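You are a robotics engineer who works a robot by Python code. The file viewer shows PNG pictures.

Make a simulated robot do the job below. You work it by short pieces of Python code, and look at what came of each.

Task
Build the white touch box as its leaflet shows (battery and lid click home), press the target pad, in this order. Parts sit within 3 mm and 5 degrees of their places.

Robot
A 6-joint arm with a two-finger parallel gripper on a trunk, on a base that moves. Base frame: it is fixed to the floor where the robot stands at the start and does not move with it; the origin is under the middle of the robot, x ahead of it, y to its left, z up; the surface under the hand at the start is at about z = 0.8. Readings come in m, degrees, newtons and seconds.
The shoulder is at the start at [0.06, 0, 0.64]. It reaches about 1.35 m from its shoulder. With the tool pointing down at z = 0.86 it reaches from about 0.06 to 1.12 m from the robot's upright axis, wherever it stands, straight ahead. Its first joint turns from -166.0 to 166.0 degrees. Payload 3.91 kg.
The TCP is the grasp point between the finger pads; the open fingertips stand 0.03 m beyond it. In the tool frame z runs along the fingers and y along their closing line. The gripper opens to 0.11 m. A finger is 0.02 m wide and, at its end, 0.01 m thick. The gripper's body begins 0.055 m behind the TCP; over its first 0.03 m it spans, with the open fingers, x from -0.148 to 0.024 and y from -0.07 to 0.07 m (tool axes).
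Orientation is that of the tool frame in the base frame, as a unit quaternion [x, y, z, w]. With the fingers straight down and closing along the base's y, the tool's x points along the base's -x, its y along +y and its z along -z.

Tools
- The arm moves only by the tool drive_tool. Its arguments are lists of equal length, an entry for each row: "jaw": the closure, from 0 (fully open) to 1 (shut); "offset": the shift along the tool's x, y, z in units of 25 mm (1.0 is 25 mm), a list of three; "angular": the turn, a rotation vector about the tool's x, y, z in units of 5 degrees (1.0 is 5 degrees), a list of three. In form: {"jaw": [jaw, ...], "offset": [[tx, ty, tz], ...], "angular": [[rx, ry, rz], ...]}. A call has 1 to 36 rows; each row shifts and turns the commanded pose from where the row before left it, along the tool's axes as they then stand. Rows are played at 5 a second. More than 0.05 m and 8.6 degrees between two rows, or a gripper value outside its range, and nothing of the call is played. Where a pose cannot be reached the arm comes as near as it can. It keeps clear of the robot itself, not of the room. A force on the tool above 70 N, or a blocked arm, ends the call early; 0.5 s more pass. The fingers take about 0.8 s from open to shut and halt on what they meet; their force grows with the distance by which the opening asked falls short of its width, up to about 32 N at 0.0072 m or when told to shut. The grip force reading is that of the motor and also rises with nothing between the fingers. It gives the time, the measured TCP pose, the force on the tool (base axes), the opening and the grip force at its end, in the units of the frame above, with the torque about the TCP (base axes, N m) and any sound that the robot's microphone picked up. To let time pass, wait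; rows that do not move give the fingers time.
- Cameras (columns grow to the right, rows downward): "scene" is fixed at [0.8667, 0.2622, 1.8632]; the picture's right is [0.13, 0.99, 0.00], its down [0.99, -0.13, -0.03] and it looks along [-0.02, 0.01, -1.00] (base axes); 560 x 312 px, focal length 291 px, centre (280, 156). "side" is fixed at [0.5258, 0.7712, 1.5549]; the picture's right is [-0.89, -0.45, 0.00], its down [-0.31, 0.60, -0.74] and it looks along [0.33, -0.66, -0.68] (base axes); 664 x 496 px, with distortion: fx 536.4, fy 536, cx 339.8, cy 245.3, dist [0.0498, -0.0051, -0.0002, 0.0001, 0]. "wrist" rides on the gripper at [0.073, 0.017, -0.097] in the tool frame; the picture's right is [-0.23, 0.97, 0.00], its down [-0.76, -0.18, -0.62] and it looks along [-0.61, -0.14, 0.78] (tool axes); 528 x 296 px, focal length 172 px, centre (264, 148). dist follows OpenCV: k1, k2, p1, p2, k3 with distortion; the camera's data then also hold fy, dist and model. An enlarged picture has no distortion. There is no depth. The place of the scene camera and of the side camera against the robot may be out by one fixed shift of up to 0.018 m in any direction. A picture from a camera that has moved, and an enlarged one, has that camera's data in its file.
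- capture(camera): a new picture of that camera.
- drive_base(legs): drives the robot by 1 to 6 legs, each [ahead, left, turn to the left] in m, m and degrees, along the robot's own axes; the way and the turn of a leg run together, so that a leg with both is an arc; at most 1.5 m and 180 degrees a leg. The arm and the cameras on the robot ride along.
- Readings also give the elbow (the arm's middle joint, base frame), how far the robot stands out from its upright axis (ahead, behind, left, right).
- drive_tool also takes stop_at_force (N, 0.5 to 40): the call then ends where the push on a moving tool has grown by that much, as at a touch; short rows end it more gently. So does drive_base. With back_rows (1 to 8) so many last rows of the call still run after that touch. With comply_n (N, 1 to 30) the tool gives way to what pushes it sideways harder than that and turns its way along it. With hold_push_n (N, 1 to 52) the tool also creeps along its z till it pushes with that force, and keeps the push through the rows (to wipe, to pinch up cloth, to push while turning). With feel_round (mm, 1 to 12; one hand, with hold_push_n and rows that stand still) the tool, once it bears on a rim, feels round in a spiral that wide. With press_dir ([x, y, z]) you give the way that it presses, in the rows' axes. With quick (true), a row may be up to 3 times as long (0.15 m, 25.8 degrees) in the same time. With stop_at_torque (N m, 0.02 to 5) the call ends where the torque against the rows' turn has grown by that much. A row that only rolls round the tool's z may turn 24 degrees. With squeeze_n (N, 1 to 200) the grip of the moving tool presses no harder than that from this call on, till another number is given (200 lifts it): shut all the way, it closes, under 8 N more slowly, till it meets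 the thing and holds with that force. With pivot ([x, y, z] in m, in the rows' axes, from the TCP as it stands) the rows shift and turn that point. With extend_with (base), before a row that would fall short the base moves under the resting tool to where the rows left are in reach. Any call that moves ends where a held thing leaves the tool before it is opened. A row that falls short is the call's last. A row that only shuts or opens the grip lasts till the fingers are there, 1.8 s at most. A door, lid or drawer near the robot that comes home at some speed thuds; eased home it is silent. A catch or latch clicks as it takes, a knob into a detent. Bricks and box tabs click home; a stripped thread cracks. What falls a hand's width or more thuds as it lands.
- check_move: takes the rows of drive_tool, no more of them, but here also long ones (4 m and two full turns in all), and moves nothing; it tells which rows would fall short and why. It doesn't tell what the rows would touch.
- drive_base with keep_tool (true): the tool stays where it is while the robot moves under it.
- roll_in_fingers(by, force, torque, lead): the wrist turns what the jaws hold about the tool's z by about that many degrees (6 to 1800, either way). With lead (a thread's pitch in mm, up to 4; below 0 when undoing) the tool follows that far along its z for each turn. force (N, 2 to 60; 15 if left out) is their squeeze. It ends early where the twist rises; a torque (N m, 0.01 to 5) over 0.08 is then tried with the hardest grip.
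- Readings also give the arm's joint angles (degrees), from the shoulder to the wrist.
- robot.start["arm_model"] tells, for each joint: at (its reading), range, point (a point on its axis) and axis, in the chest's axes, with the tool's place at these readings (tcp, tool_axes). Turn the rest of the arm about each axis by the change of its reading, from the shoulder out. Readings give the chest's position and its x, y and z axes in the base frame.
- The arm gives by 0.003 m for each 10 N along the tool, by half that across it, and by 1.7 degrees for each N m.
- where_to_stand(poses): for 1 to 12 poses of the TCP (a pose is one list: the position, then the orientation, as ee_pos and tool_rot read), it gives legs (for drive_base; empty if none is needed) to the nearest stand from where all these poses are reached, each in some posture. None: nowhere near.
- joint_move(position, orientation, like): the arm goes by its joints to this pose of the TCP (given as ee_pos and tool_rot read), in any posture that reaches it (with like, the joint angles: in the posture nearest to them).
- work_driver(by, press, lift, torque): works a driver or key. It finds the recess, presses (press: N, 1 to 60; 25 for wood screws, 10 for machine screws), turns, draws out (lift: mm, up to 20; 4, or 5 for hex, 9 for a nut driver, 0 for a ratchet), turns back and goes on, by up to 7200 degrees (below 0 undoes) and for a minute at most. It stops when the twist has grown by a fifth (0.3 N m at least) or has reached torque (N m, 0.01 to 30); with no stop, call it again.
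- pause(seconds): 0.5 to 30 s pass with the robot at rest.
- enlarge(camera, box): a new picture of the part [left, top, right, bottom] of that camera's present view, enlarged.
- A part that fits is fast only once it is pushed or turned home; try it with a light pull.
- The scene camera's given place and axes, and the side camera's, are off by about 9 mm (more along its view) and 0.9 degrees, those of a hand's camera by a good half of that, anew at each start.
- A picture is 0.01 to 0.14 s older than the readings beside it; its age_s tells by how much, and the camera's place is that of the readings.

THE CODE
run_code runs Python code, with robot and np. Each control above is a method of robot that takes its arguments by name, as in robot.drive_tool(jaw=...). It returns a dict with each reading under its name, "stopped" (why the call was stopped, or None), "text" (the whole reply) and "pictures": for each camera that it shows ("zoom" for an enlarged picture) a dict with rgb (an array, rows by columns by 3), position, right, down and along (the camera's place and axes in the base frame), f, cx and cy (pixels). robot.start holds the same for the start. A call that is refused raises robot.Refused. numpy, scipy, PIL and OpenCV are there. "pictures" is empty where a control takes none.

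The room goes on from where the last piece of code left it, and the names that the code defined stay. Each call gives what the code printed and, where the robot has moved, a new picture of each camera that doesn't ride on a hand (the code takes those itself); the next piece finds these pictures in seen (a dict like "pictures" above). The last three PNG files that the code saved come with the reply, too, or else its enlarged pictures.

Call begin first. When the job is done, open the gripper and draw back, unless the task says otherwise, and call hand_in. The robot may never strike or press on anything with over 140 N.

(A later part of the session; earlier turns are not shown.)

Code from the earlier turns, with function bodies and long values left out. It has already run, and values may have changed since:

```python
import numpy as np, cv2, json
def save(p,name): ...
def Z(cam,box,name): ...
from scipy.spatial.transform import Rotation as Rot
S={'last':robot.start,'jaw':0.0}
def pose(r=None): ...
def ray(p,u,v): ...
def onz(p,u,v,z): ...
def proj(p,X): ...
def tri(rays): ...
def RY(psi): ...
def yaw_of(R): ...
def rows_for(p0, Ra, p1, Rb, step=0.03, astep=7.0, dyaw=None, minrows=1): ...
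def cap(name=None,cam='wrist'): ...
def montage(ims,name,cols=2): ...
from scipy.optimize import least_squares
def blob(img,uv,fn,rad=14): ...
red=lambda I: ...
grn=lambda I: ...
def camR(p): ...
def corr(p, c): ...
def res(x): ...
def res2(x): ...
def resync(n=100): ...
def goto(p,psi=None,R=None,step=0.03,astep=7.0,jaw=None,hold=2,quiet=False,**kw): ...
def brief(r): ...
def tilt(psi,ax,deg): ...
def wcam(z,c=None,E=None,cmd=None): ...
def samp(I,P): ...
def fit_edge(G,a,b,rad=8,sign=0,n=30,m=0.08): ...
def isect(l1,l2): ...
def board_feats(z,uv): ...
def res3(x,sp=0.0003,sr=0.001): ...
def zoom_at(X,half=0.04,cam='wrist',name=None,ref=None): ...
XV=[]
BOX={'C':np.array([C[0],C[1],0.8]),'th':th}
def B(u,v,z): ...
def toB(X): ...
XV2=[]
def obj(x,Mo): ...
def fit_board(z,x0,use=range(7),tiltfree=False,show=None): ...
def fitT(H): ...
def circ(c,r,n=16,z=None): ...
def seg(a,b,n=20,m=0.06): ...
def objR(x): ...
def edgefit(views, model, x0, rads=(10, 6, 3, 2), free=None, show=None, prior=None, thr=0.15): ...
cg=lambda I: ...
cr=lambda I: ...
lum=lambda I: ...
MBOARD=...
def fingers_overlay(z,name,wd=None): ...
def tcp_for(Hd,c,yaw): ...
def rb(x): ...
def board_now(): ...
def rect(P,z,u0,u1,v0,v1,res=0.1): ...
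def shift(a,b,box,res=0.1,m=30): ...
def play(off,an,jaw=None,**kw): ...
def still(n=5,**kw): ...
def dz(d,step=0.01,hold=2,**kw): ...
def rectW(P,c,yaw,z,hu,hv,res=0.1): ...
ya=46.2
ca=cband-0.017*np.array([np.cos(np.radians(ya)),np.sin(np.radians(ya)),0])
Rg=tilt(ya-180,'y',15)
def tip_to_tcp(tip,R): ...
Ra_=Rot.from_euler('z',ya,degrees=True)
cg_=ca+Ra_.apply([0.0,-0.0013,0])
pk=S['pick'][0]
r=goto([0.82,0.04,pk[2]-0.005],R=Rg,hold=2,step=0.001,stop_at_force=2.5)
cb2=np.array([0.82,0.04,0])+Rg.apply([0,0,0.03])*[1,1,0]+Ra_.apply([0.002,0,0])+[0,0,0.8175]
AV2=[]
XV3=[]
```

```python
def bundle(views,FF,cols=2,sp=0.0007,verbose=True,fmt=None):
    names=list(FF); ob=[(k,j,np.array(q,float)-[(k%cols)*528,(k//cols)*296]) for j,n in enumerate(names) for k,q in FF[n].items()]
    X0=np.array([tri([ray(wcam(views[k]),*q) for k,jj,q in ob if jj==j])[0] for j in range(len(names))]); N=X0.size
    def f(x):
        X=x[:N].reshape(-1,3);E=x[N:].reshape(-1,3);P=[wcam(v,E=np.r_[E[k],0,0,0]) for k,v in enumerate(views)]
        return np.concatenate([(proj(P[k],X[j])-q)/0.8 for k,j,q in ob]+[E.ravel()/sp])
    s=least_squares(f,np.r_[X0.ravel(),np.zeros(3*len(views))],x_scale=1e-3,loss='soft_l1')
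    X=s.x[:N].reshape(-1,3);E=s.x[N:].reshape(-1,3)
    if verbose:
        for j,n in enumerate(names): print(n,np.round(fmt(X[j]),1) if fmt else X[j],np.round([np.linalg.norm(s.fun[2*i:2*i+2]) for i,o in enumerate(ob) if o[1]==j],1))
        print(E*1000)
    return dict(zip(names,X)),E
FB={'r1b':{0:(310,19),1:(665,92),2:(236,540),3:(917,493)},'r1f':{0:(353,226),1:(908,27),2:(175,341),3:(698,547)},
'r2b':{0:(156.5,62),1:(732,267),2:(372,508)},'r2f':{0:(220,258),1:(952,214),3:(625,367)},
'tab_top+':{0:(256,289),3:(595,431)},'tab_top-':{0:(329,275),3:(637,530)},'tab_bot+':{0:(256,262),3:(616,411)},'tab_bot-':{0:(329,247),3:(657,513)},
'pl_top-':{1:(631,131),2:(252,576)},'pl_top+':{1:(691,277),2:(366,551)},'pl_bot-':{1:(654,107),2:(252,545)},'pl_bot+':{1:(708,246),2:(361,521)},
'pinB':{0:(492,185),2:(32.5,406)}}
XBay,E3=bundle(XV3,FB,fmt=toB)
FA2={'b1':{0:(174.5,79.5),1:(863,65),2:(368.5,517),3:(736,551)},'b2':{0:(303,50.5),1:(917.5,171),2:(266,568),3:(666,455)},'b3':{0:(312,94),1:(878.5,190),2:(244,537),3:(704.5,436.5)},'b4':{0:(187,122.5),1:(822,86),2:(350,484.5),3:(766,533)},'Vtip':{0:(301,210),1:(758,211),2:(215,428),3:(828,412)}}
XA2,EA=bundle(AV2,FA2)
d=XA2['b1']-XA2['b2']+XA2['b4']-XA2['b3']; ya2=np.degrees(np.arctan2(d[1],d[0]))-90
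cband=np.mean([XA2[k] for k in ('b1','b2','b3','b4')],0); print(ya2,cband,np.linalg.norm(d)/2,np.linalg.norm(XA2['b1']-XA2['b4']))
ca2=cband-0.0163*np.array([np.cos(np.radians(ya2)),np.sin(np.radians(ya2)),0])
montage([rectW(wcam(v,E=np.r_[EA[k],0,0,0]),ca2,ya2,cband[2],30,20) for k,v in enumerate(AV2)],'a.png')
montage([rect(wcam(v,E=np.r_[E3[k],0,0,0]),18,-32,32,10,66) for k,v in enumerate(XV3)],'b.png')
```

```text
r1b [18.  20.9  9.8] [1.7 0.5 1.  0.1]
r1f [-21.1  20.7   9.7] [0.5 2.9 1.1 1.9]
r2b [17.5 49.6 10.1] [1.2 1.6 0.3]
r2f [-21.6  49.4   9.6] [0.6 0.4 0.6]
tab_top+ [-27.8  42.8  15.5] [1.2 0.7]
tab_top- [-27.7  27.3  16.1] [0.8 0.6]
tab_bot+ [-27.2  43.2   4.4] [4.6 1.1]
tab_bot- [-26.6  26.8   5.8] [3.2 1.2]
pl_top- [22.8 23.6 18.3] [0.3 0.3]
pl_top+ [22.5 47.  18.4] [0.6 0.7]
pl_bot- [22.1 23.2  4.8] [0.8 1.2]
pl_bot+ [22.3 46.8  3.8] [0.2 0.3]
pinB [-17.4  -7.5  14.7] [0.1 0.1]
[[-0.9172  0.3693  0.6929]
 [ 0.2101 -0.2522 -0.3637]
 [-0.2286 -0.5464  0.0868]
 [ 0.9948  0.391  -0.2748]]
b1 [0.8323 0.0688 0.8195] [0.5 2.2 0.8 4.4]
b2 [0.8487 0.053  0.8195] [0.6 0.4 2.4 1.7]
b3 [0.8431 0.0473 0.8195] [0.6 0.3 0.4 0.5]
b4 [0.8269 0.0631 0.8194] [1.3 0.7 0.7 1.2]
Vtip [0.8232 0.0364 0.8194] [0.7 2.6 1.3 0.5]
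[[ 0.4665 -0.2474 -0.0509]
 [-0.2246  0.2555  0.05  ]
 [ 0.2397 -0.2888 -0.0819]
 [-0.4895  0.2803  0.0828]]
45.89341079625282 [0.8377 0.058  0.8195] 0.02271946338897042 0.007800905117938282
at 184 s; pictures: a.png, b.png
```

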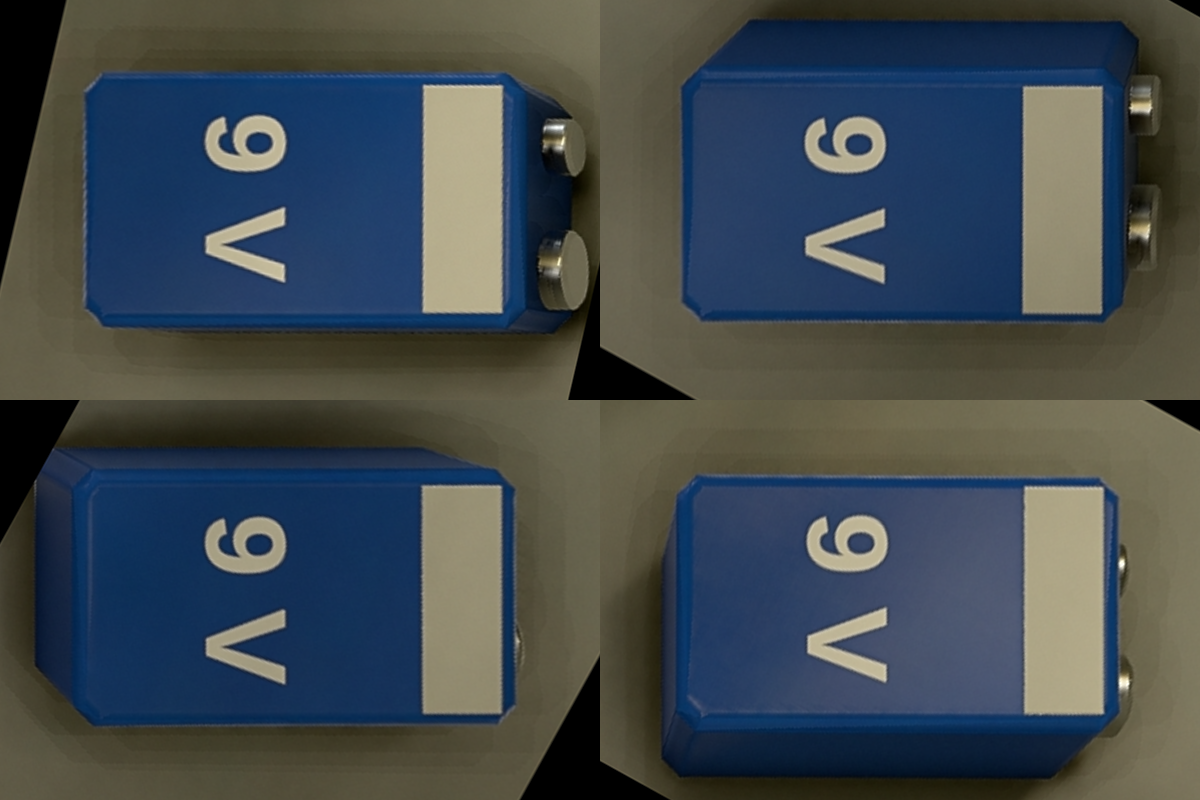

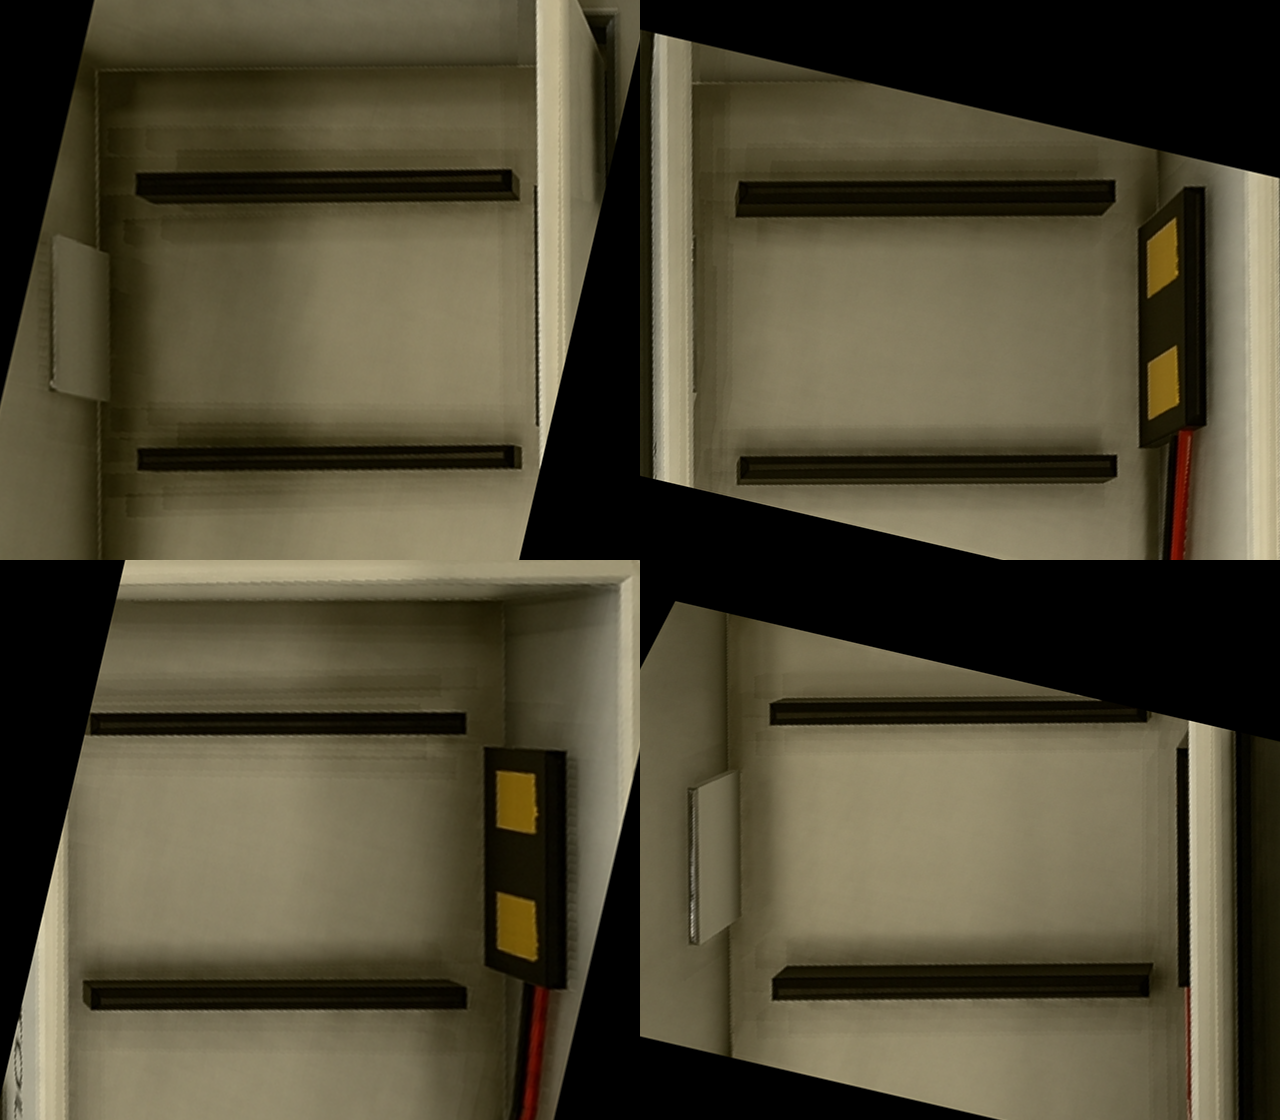

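```python
HIST=[(q['cmd'],q['ee']) for q in AV2+XV3]
_play=play
def play(off,an,jaw=None,**kw):
    r=_play(off,an,jaw,**kw)
    if r['stopped'] and "row's line" not in r['stopped'] or 'hold_push_n' in kw or 'comply_n' in kw: HIST.clear()
    elif np.linalg.norm(r['wrist_force'])<2 and not r['stopped']: HIST.append((S['cmd'],pose(r)))
    return r
def resync(n=14):
    Hh=HIST[-n:]; x,fr=fitT(Hh); p0=Hh[-1][0][0]; Q=Rot.from_rotvec(x[3:]); f=lambda c:(Q.apply(c[0]-p0)+p0+x[:3],Q*c[1])
    S['cmd']=f(S['cmd']); HIST[:]=[(f(c),m) for c,m in HIST]; print('resync',np.round(x*1000,1))
resync()
cb_=lambda I:100*(I[...,2]-I[...,0])/(I.sum(2)+20)
bd=np.array([[12.4,-11.36,0],[20.2,-11.36,0],[20.2,11.36,0],[12.4,11.36,0]])/1000
MBAT=[(*seg(bd[i],bd[(i+1)%4],10 if i%2==0 else 22,0.1),cb_,-1) for i in range(4)]
MBAT+=[(*seg([-.0218,.009,-.0013],[-.0218,-.009,-.0013],12),cb_,1)]
for k in range(4): print(edgefit([wcam(AV2[k])],MBAT if k<1 else MBAT[:4],[*ca2,ya2]))
goto([0.83,0.35,0.93],psi=-110,hold=0)
goto([ca2[0],ca2[1],0.90],psi=ya2-180,hold=0,jaw=0.62)
goto([ca2[0],ca2[1],0.857],psi=ya2-180,hold=3,step=0.012)
z=zoom_at(ca2,0.028); xa,q=edgefit([wcam(z)],MBAT,[*ca2,ya2],rads=(20,10,5,2),show='a.png'); print(xa,q)
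```

```text
resync [ 0.2  0.1  0.2  2.4 -1.5 -0.1]
(array([ 0.8266,  0.0471,  0.8215, 45.7412]), (54, 76, 0.15165687254927807))
(array([ 0.8261,  0.0472,  0.8222, 45.7835]), (50, 64, 0.3615523316967394))
(array([ 0.8243,  0.0458,  0.8228, 46.0331]), (42, 64, 0.19254426299069757))
(array([ 0.8271,  0.0446,  0.8221, 45.8481]), (49, 60, 0.16049228465513798))
t=185.3 p=[0.8298 0.3465 0.9303] dcmd=[-0.2 -3.5  0.3] yaw=-109.79 z=[-0.0007  0.0044] F=[0.1, 0.1, 0.2] T=[0.02, -0.01, 0.0] w=0.1098 ff=0.0 stop=None []
t=188.8 p=[0.8251 0.0477 0.9023] dcmd=[-1.3  1.4  2.3] yaw=-134.10 z=[-0.0011 -0.0026] F=[0.8, -0.6, -0.2] T=[0.01, 0.01, 0.01] w=0.0419 ff=0.0 stop=None []
t=190.2 p=[0.8253 0.0467 0.8575] dcmd=[-1.1  0.4  0.5] yaw=-134.10 z=[-0.0018 -0.0008] F=[-0.8, 0.0, 0.7] T=[0.02, 0.0, -0.02] w=0.0419 ff=0.1 stop=None ['mean force: [0.06, 0.29, -0.32]']
[ 0.8268  0.0467  0.8197 45.6492] (54, 76, 0.1721425041058842)
at 190 s; pictures: scene, side, a.png
```

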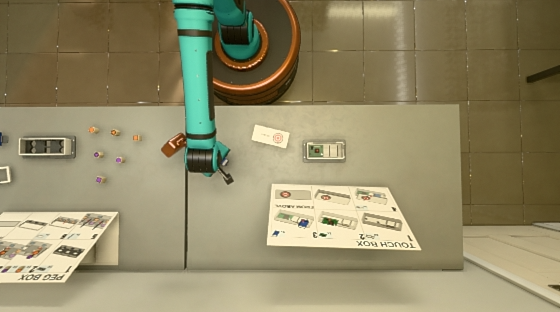

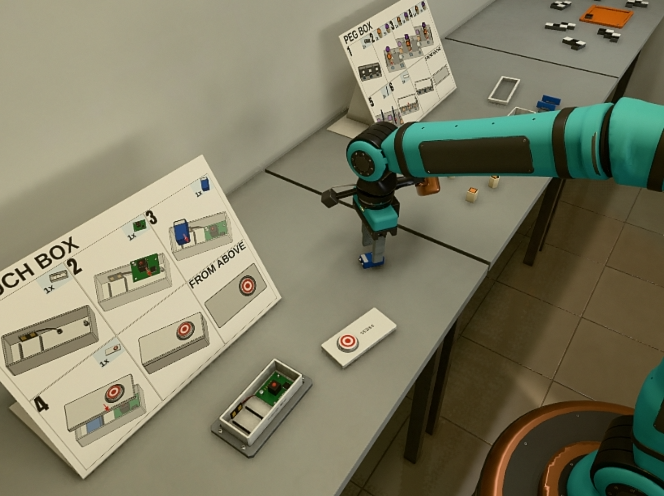

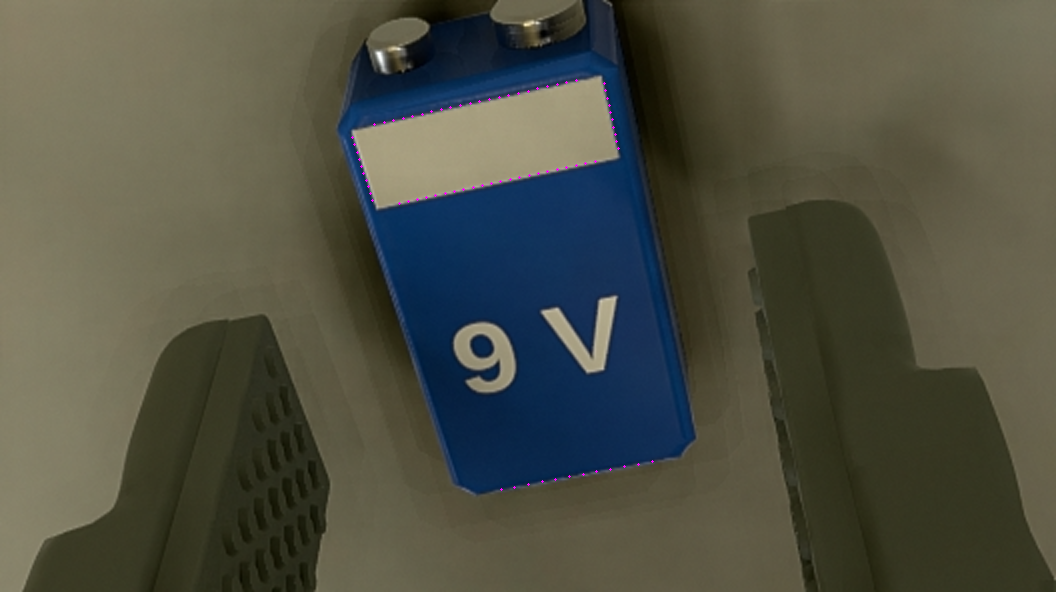

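```python
bd=np.array([[12.3,-11.5,0],[20.3,-11.5,0],[20.3,11.5,0],[12.3,11.5,0]])/1000
MBAT=[(*seg(bd[i],bd[(i+1)%4],10 if i%2==0 else 22,0.1),cb_,-1) for i in range(4)]+[(*seg([-.022,.009,-.0013],[-.022,-.009,-.0013],12),cb_,1)]
xa,q=edgefit([wcam(z)],MBAT,xa); print(xa,q)
Ra_=Rot.from_euler('z',xa[3],degrees=True); g=xa[:3]+Ra_.apply([0.001,0,0])
goto([g[0],g[1],0.840],psi=xa[3]-180,hold=3,step=0.005,stop_at_force=4)
z=zoom_at(ca2,0.032); xa,q=edgefit([wcam(z)],MBAT,xa); print(xa,q)
still(9,jaw=1.0,squeeze_n=200)
z=zoom_at(ca2,0.032); xa,q=edgefit([wcam(z)],MBAT,xa); print(xa,q)
S['pick']=S['cmd']; S['pickm']=pose()
zoom_at(ca2,0.04,cam='side',name='b.png');
dz(0.05,step=0.01,hold=3)
z=zoom_at(ca2+[0,0,0.05],0.032); xa,q=edgefit([wcam(z)],MBAT,xa+[0,0,0.05,0],show='a.png'); print(xa,q)
print(edgefit([wcam(z)],MBAT,[*xa,0,0]))
p,R=S['cmd']; HA=dict(t=R.inv().apply(xa[:3]-p),dy=xa[3]-yaw_of(R)); print(HA); zA=z
```

```text
[ 0.8262  0.0464  0.8185 45.6703] (76, 76, 0.22468569848823539)
t=192.0 p=[0.8269 0.0467 0.8402] dcmd=[-0.  -0.4  0.2] yaw=-134.10 z=[-0.0018 -0.0008] F=[-0.2, -0.2, -0.5] T=[-0.02, -0.01, -0.02] w=0.0419 ff=0.1 stop=None ['mean force: [-0.09, -0.17, -0.04]']
[ 0.8258  0.047   0.8189 45.3301] (76, 76, 0.18924526192391908)
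t=194.1 p=[0.8267 0.0464 0.8401] dcmd=[-0.2 -0.7  0.1] yaw=-134.20 z=[-0.0018 -0.0008] F=[0.0, 0.1, 0.3] T=[-0.02, 0.04, 0.0] w=0.0250 ff=31.8 stop=None ['mean force: [0.2, 0.03, 0.33]']
[ 0.826   0.0463  0.8193 45.8379] (76, 76, 0.30230984024202656)
t=196.0 p=[0.8262 0.0461 0.8876] dcmd=[-0.7 -1.  -2.4] yaw=-134.20 z=[-0.0018 -0.0008] F=[0.1, 0.2, 1.0] T=[0.0, 0.0, 0.01] w=0.0250 ff=31.7 stop=None ['mean force: [-0.03, -0.12, -0.11]']
[ 0.826   0.0463  0.8691 45.7838] (76, 76, 0.18665050387445575)
(array([ 0.8263,  0.0463,  0.8696, 46.3992, -0.719 , -1.2707]), (76, 76, 0.2443571466972524))
{'t': array([-0.0012, -0.0002,  0.0209]), 'dy': np.float64(180.11353957002575)}
at 196 s; pictures: scene, side, b.png, a.png
```

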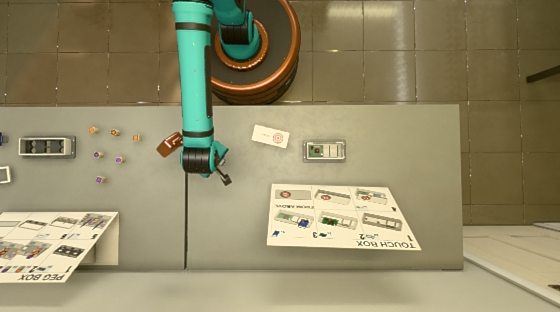

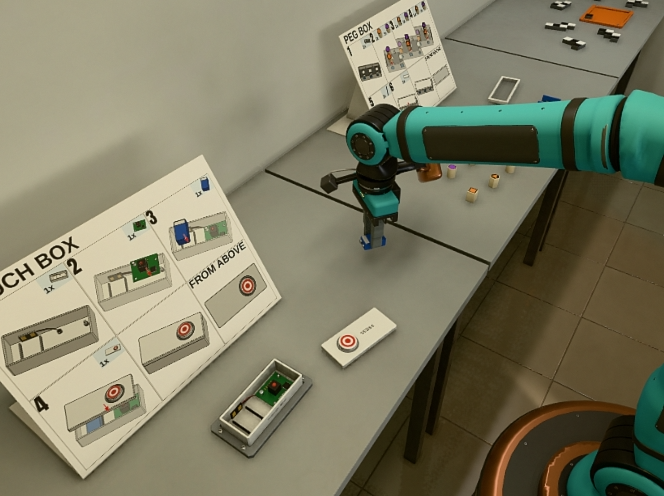

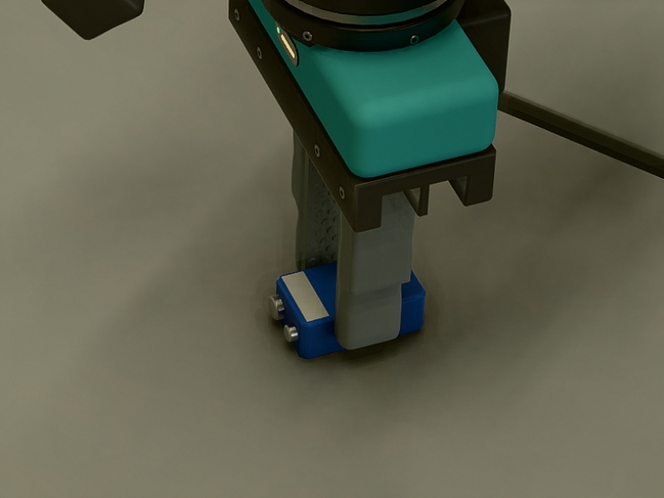

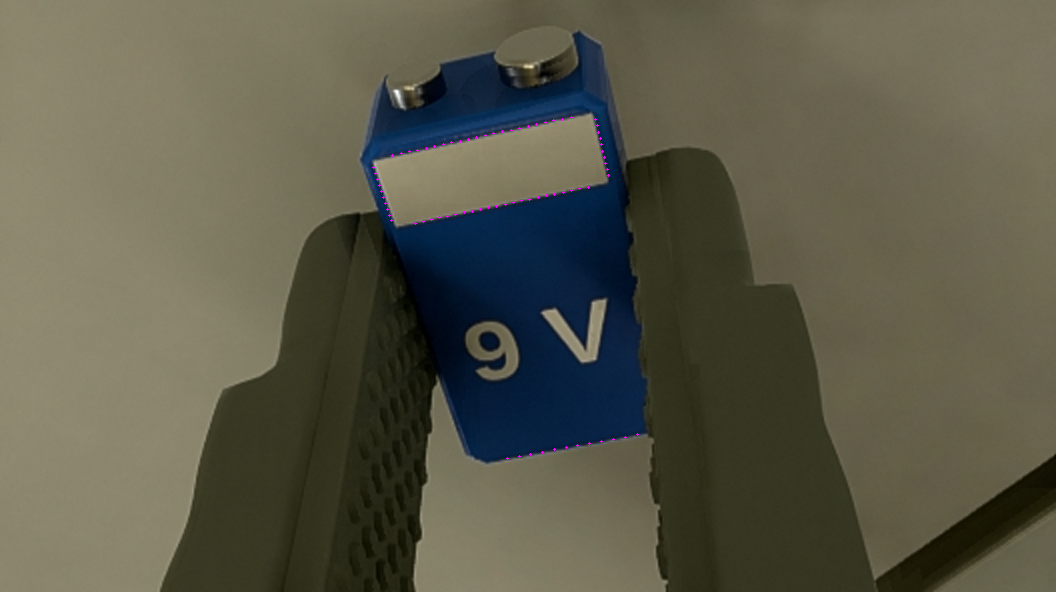

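```python
HA=dict(t=np.array([-0.0015,-0.00025,0.0215]),dy=180.05)
goto([0.80,0.08,0.94],psi=-134,hold=0)
goto([0.78,0.15,0.94],psi=120,hold=0)
p,R=tcp_for(HA,B(-3.2,34.3,110),BOX['th']); goto(p,R=R,hold=0)
p,R=tcp_for(HA,B(-3.2,34.3,56),BOX['th']); goto(p,R=R,hold=4,step=0.012)
z1=zoom_at(B(0,33,30),0.045,name='a.png')
zs=zoom_at(B(0,33,25),0.04,cam='side',name='b.png');
```

```text
t=197.2 p=[0.8007 0.0784 0.9414] dcmd=[ 0.7 -1.6  1.4] yaw=-134.20 z=[-0.0018 -0.0008] F=[-0.2, -0.5, 0.0] T=[-0.01, 0.04, 0.0] w=0.0250 ff=32.4 stop=None []
t=205.6 p=[0.7802 0.1507 0.9391] dcmd=[ 0.2  0.7 -0.9] yaw=119.59 z=[ 0.0007 -0.0027] F=[-0.7, -0.6, -0.9] T=[0.0, 0.0, -0.01] w=0.0250 ff=31.8 stop=None []
t=209.2 p=[0.8512 0.4537 0.9302] dcmd=[ 1.4 -0.4 -1.3] yaw=171.51 z=[-0.004   0.0003] F=[-0.1, -0.1, -0.2] T=[0.03, 0.0, -0.01] w=0.0250 ff=31.7 stop=None []
t=211.1 p=[0.8518 0.4535 0.8768] dcmd=[ 2.  -0.6 -0.7] yaw=171.51 z=[-0.004   0.0003] F=[0.0, 0.2, -1.0] T=[0.01, 0.01, 0.0] w=0.0250 ff=32.0 stop=None ['mean force: [0.06, -0.01, -0.47]']
at 211 s; pictures: scene, side, a.png, b.png
```

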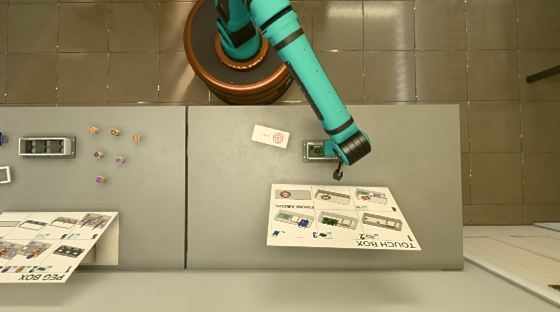

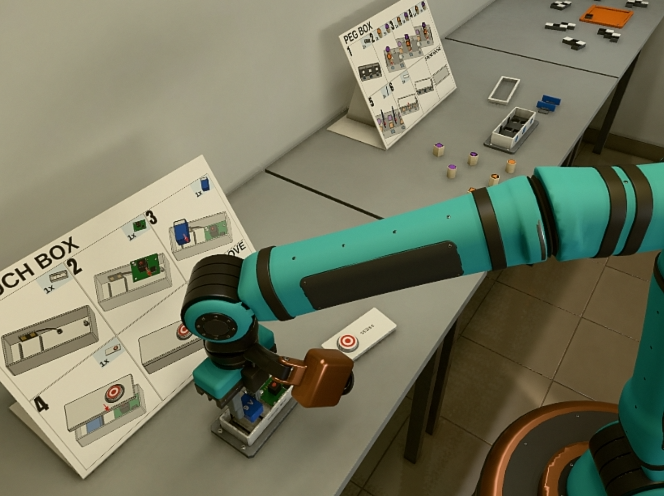

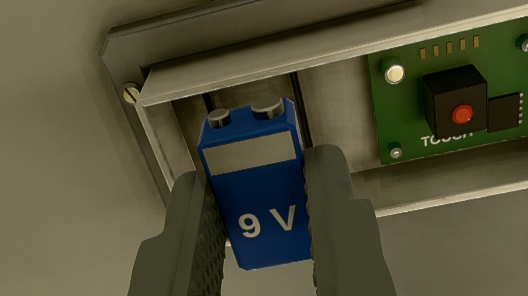

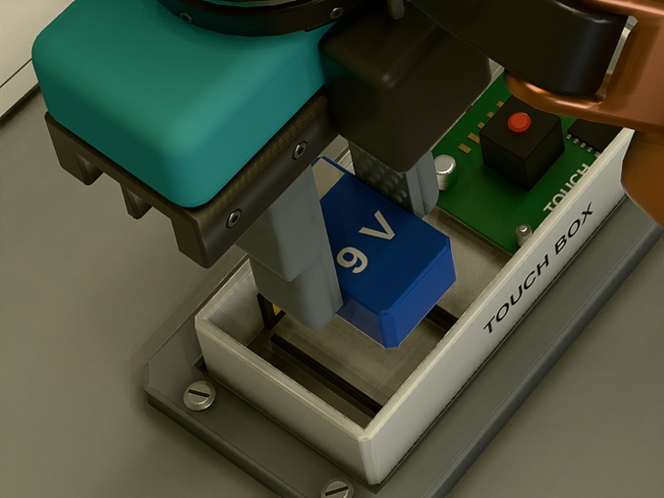

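```python
def rectg(P,zz,u0,u1,v0,v1,res=0.1,us=(),vs=()):
    im=rect(P,zz,u0,u1,v0,v1,res).copy()
    for u in us: x=int(round((u-u0)/res)); im[::4,x]=(255,0,255)
    for v in vs: y=int(round((v1-v)/res)); im[y,::4]=(0,255,255)
    return im
zb=zoom_at(B(0,-25,12),0.036); x,q=edgefit([wcam(zb)],MBOARD[:2]+MBOARD[2:4]+MBOARD[6:],[*B(-1,-28.5,10),-98.1],rads=(14,8,4,2),show='c.png'); print(toB(x[:3]),x[3:],q)
zr=zoom_at(B(10,36,25),0.03)
montage([rectg(wcam(z1),31,-36,36,-30,70,us=(-28.5,-26,26,28.5),vs=(61.5,64)),rectg(wcam(zr),10,-36,36,-30,70,us=(-19.5,19.5),vs=(19.9,48.6))],'a.png')
montage([rectg(wcam(XV2[7]),31,-36,36,-70,70,0.15,us=(-28.5,-26,26,28.5),vs=(61.5,64,-61.5,-64)),rectg(wcam(XV[2]),31,-36,36,-70,70,0.15,us=(-28.5,-26,26,28.5),vs=(61.5,64,-61.5,-64)),rectg(wcam(XV[1]),31,-36,36,-70,70,0.15,us=(-28.5,-26,26,28.5),vs=(61.5,64,-61.5,-64))],'b.png',3)
```

```text
[ -2.8236 -28.2023  10.8586] [-97.8305] (77, 81, 0.18496419542294334)
at 211 s; pictures: c.png, a.png, b.png
```

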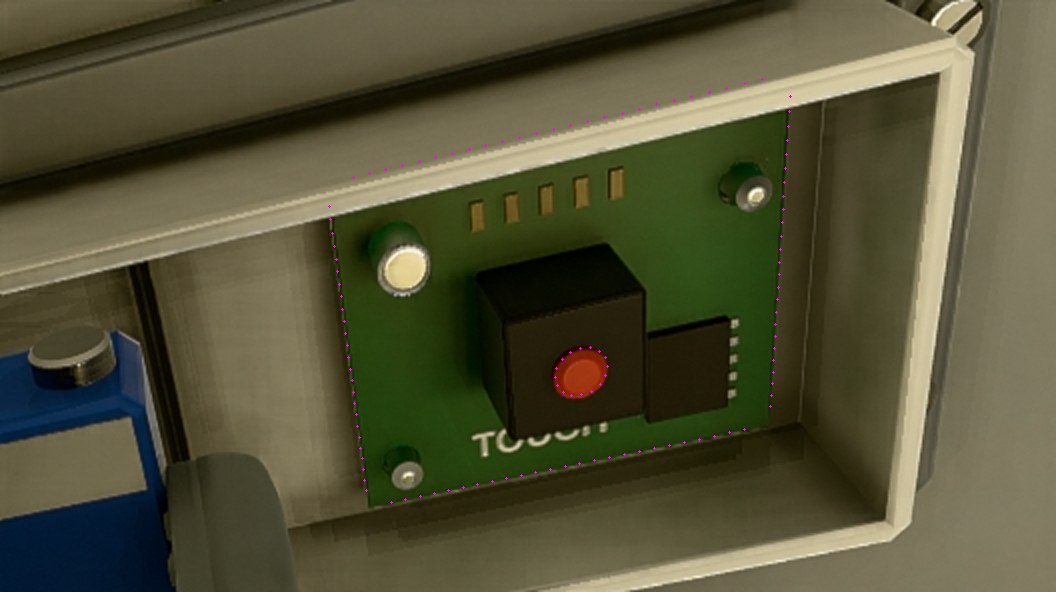

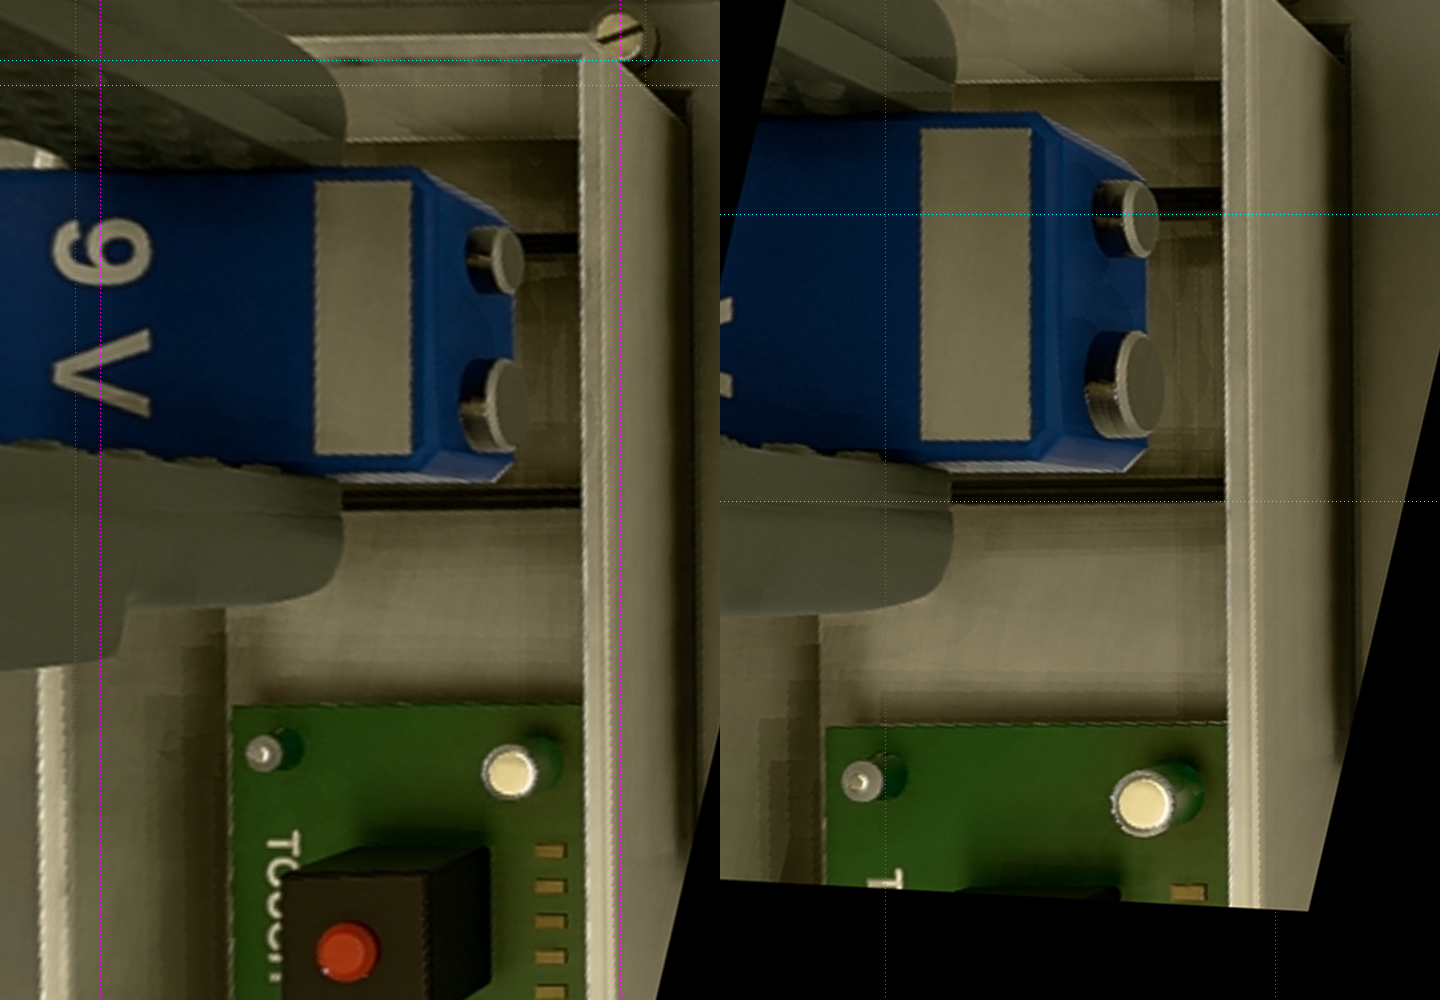

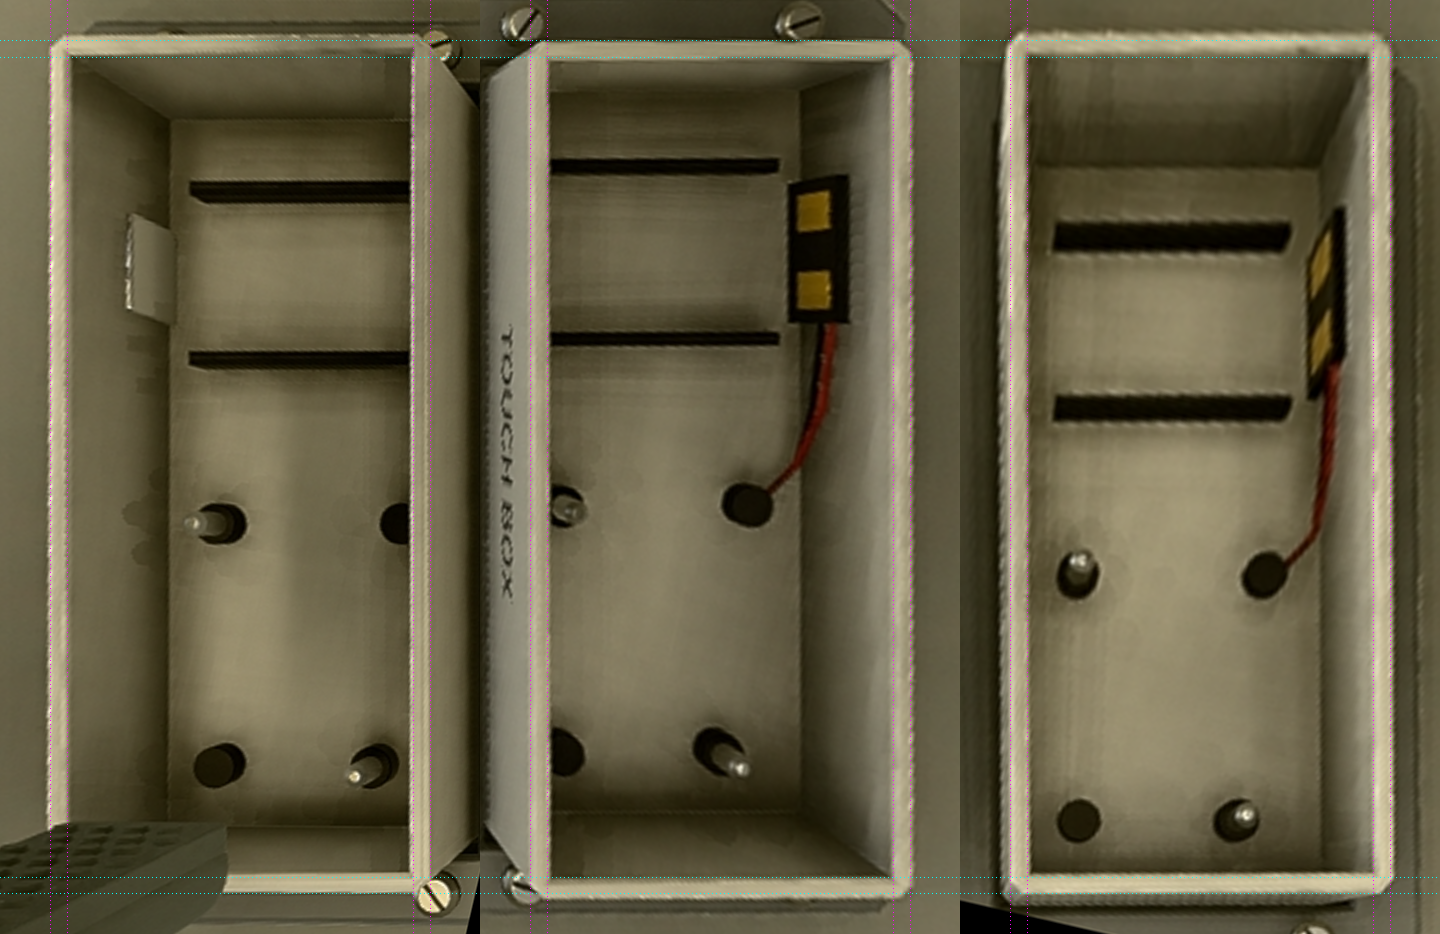

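```python
p,R=tcp_for(HA,B(-4.9,35.1,54),-7.9); goto(p,R=R,hold=1,step=0.003)
p,R=tcp_for(HA,B(-4.9,35.1,40),-7.9); goto(p,R=R,hold=4,step=0.002,stop_at_force=3)
def look_bay():
    z1=zoom_at(B(0,25,30),0.045); zb=zoom_at(B(0,-25,12),0.036); zr=zoom_at(B(10,36,25),0.03)
    x,q=edgefit([wcam(zb)],MBOARD[:4]+MBOARD[6:],[*B(-2.8,-28.2,10.8),-97.9],rads=(14,8,4,2)); print('board',toB(x[:3]),x[3:],q)
    p,R=S['cmd']; x0=np.r_[p+R.apply(HA['t']),yaw_of(R)+HA['dy']-360]
    za=zoom_at(x0[:3],0.032); xa,q=edgefit([wcam(za)],MBAT,x0,free=[0,1,3]); print('bat',toB(xa[:3]),xa[3:],q)
    zs=zoom_at(B(0,33,22),0.04,cam='side',name='b.png');
    return z1,zr,za,x,xa
z1,zr,za,x,xa=look_bay()
montage([rectg(wcam(z1),32,-36,36,-10,70,us=(-31.4,-28.9,23.1,25.6),vs=(61.5,64)),rectg(wcam(zr),11,-36,36,-10,70,us=(-19.5,19.5),vs=(35.1-14.5,35.1+14.5))],'a.png')
save(za,'c.png')
```

```text
t=212.1 p=[0.8509 0.4556 0.8757] dcmd=[2.7 0.5 0.2] yaw=171.85 z=[-0.0003 -0.004 ] F=[-0.5, -0.2, -0.2] T=[0.02, 0.02, 0.02] w=0.0250 ff=32.1 stop=None []
t=214.6 p=[0.849  0.4552 0.8612] dcmd=[ 0.8  0.1 -0.3] yaw=171.85 z=[-0.0003 -0.004 ] F=[0.6, 0.6, -1.5] T=[0.01, -0.02, -0.02] w=0.0250 ff=32.6 stop=None ['mean force: [0.15, -0.01, -0.24]']
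board [ -2.4888 -28.1612   9.9055] [-97.8391] (76, 80, 0.027718527449119044)
bat [-5.0846 35.0041 40.    ] [-7.7579] (56, 76, 0.29615170308809735)
at 215 s; pictures: scene, side, b.png, a.png, c.png
```

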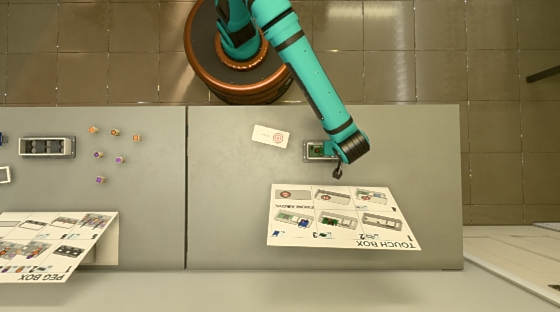

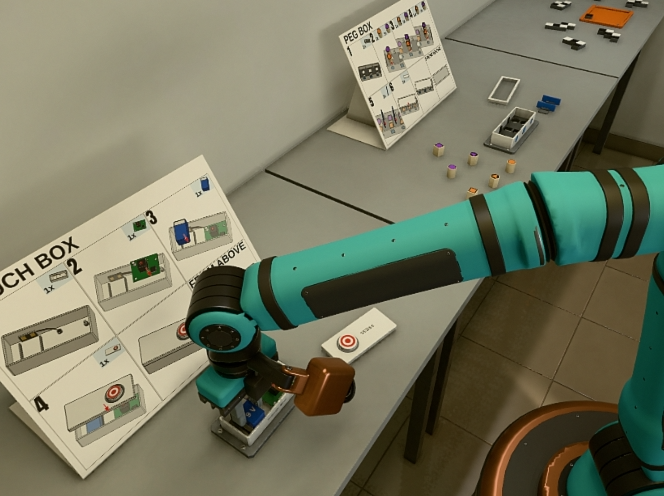

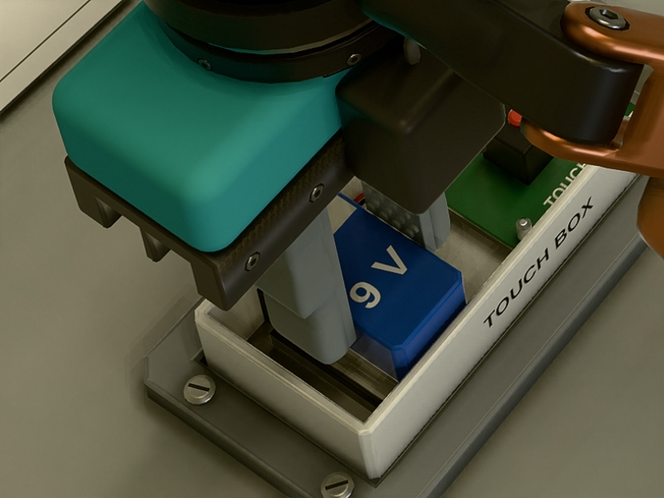

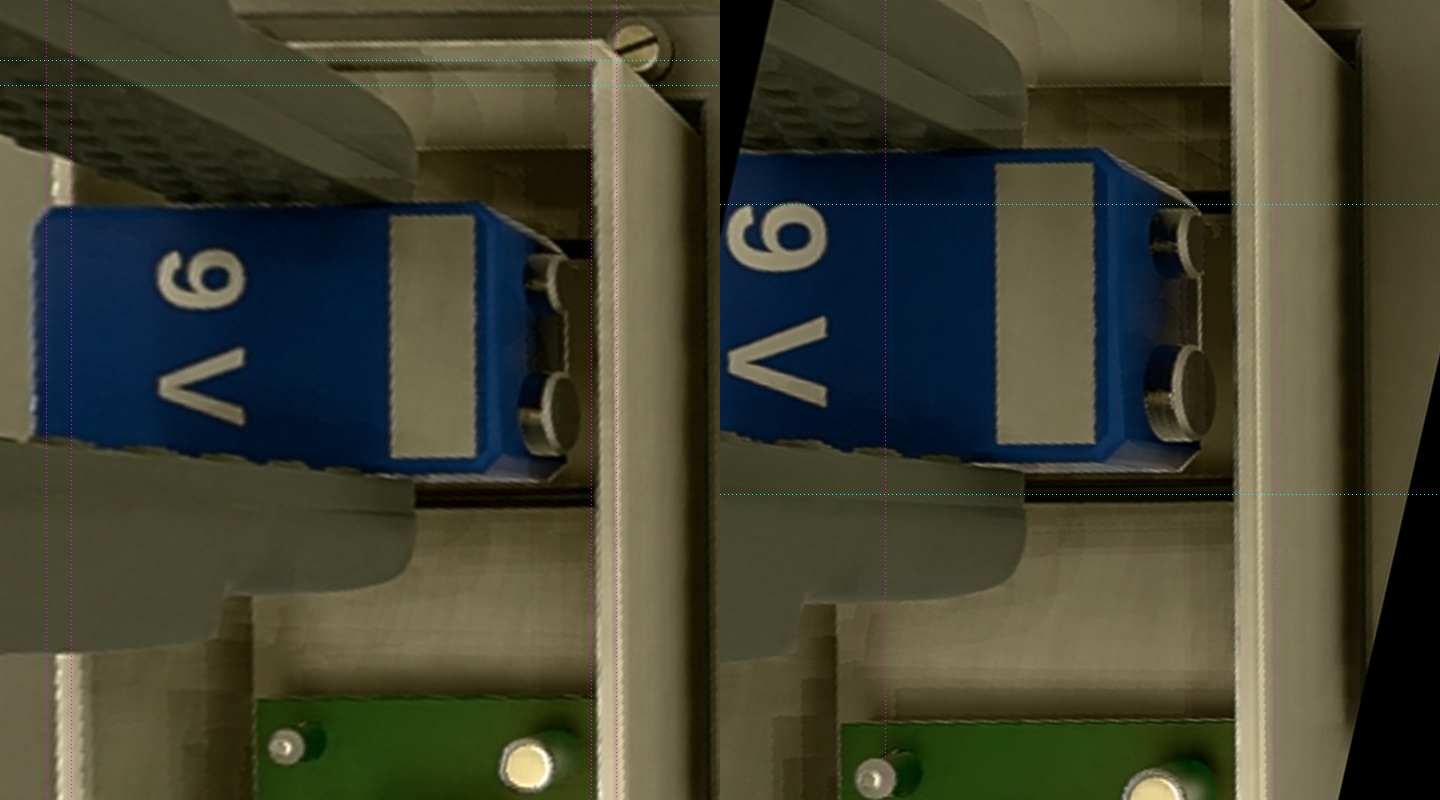

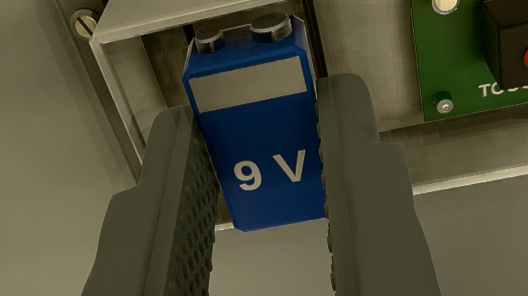

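```python
p,R=tcp_for(HA,B(-4.75,35.35,30),-7.9); r=goto(p,R=R,hold=3,step=0.0015,stop_at_force=3)
if not r['stopped']:
    p,R=tcp_for(HA,B(-4.75,35.35,24.5),-7.9); r=goto(p,R=R,hold=3,step=0.001,stop_at_force=3)
z1,zr,za,x,xa=look_bay()
montage([rectg(wcam(z1),31,-36,36,-10,70,us=(-31.4,-28.9,23.1,25.6),vs=(61.5,64)),rectg(wcam(zr),10,-36,36,-10,70,us=(-19.5,19.5),vs=(35.1-14.5,35.1+14.5))],'a.png')
save(za,'c.png')
```

```text
t=216.8 p=[0.8496 0.4547 0.8539] dcmd=[ 1.2 -0.6  0. ] yaw=171.85 z=[-0.0003 -0.004 ] F=[-0.1, 0.4, -1.1] T=[-0.01, 0.01, 0.0] w=0.0250 ff=31.7 stop=stopped in row 8: the force on the tool changed by as much as was asked; the commanded pose now lies on the row's line, as far along as the tool got ["stopped in row 8: the force on the tool changed by as much as was asked; the commanded pose now lies on the row's line, as far along as the tool got"]
board [ -2.8479 -27.8572  10.6476] [-97.8591] (73, 78, 0.19696328068402935)
bat [-4.9895 35.2518 32.3898] [-7.9747] (44, 68, 0.25131472177097147)
at 217 s; pictures: scene, side, b.png, a.png, c.png
```

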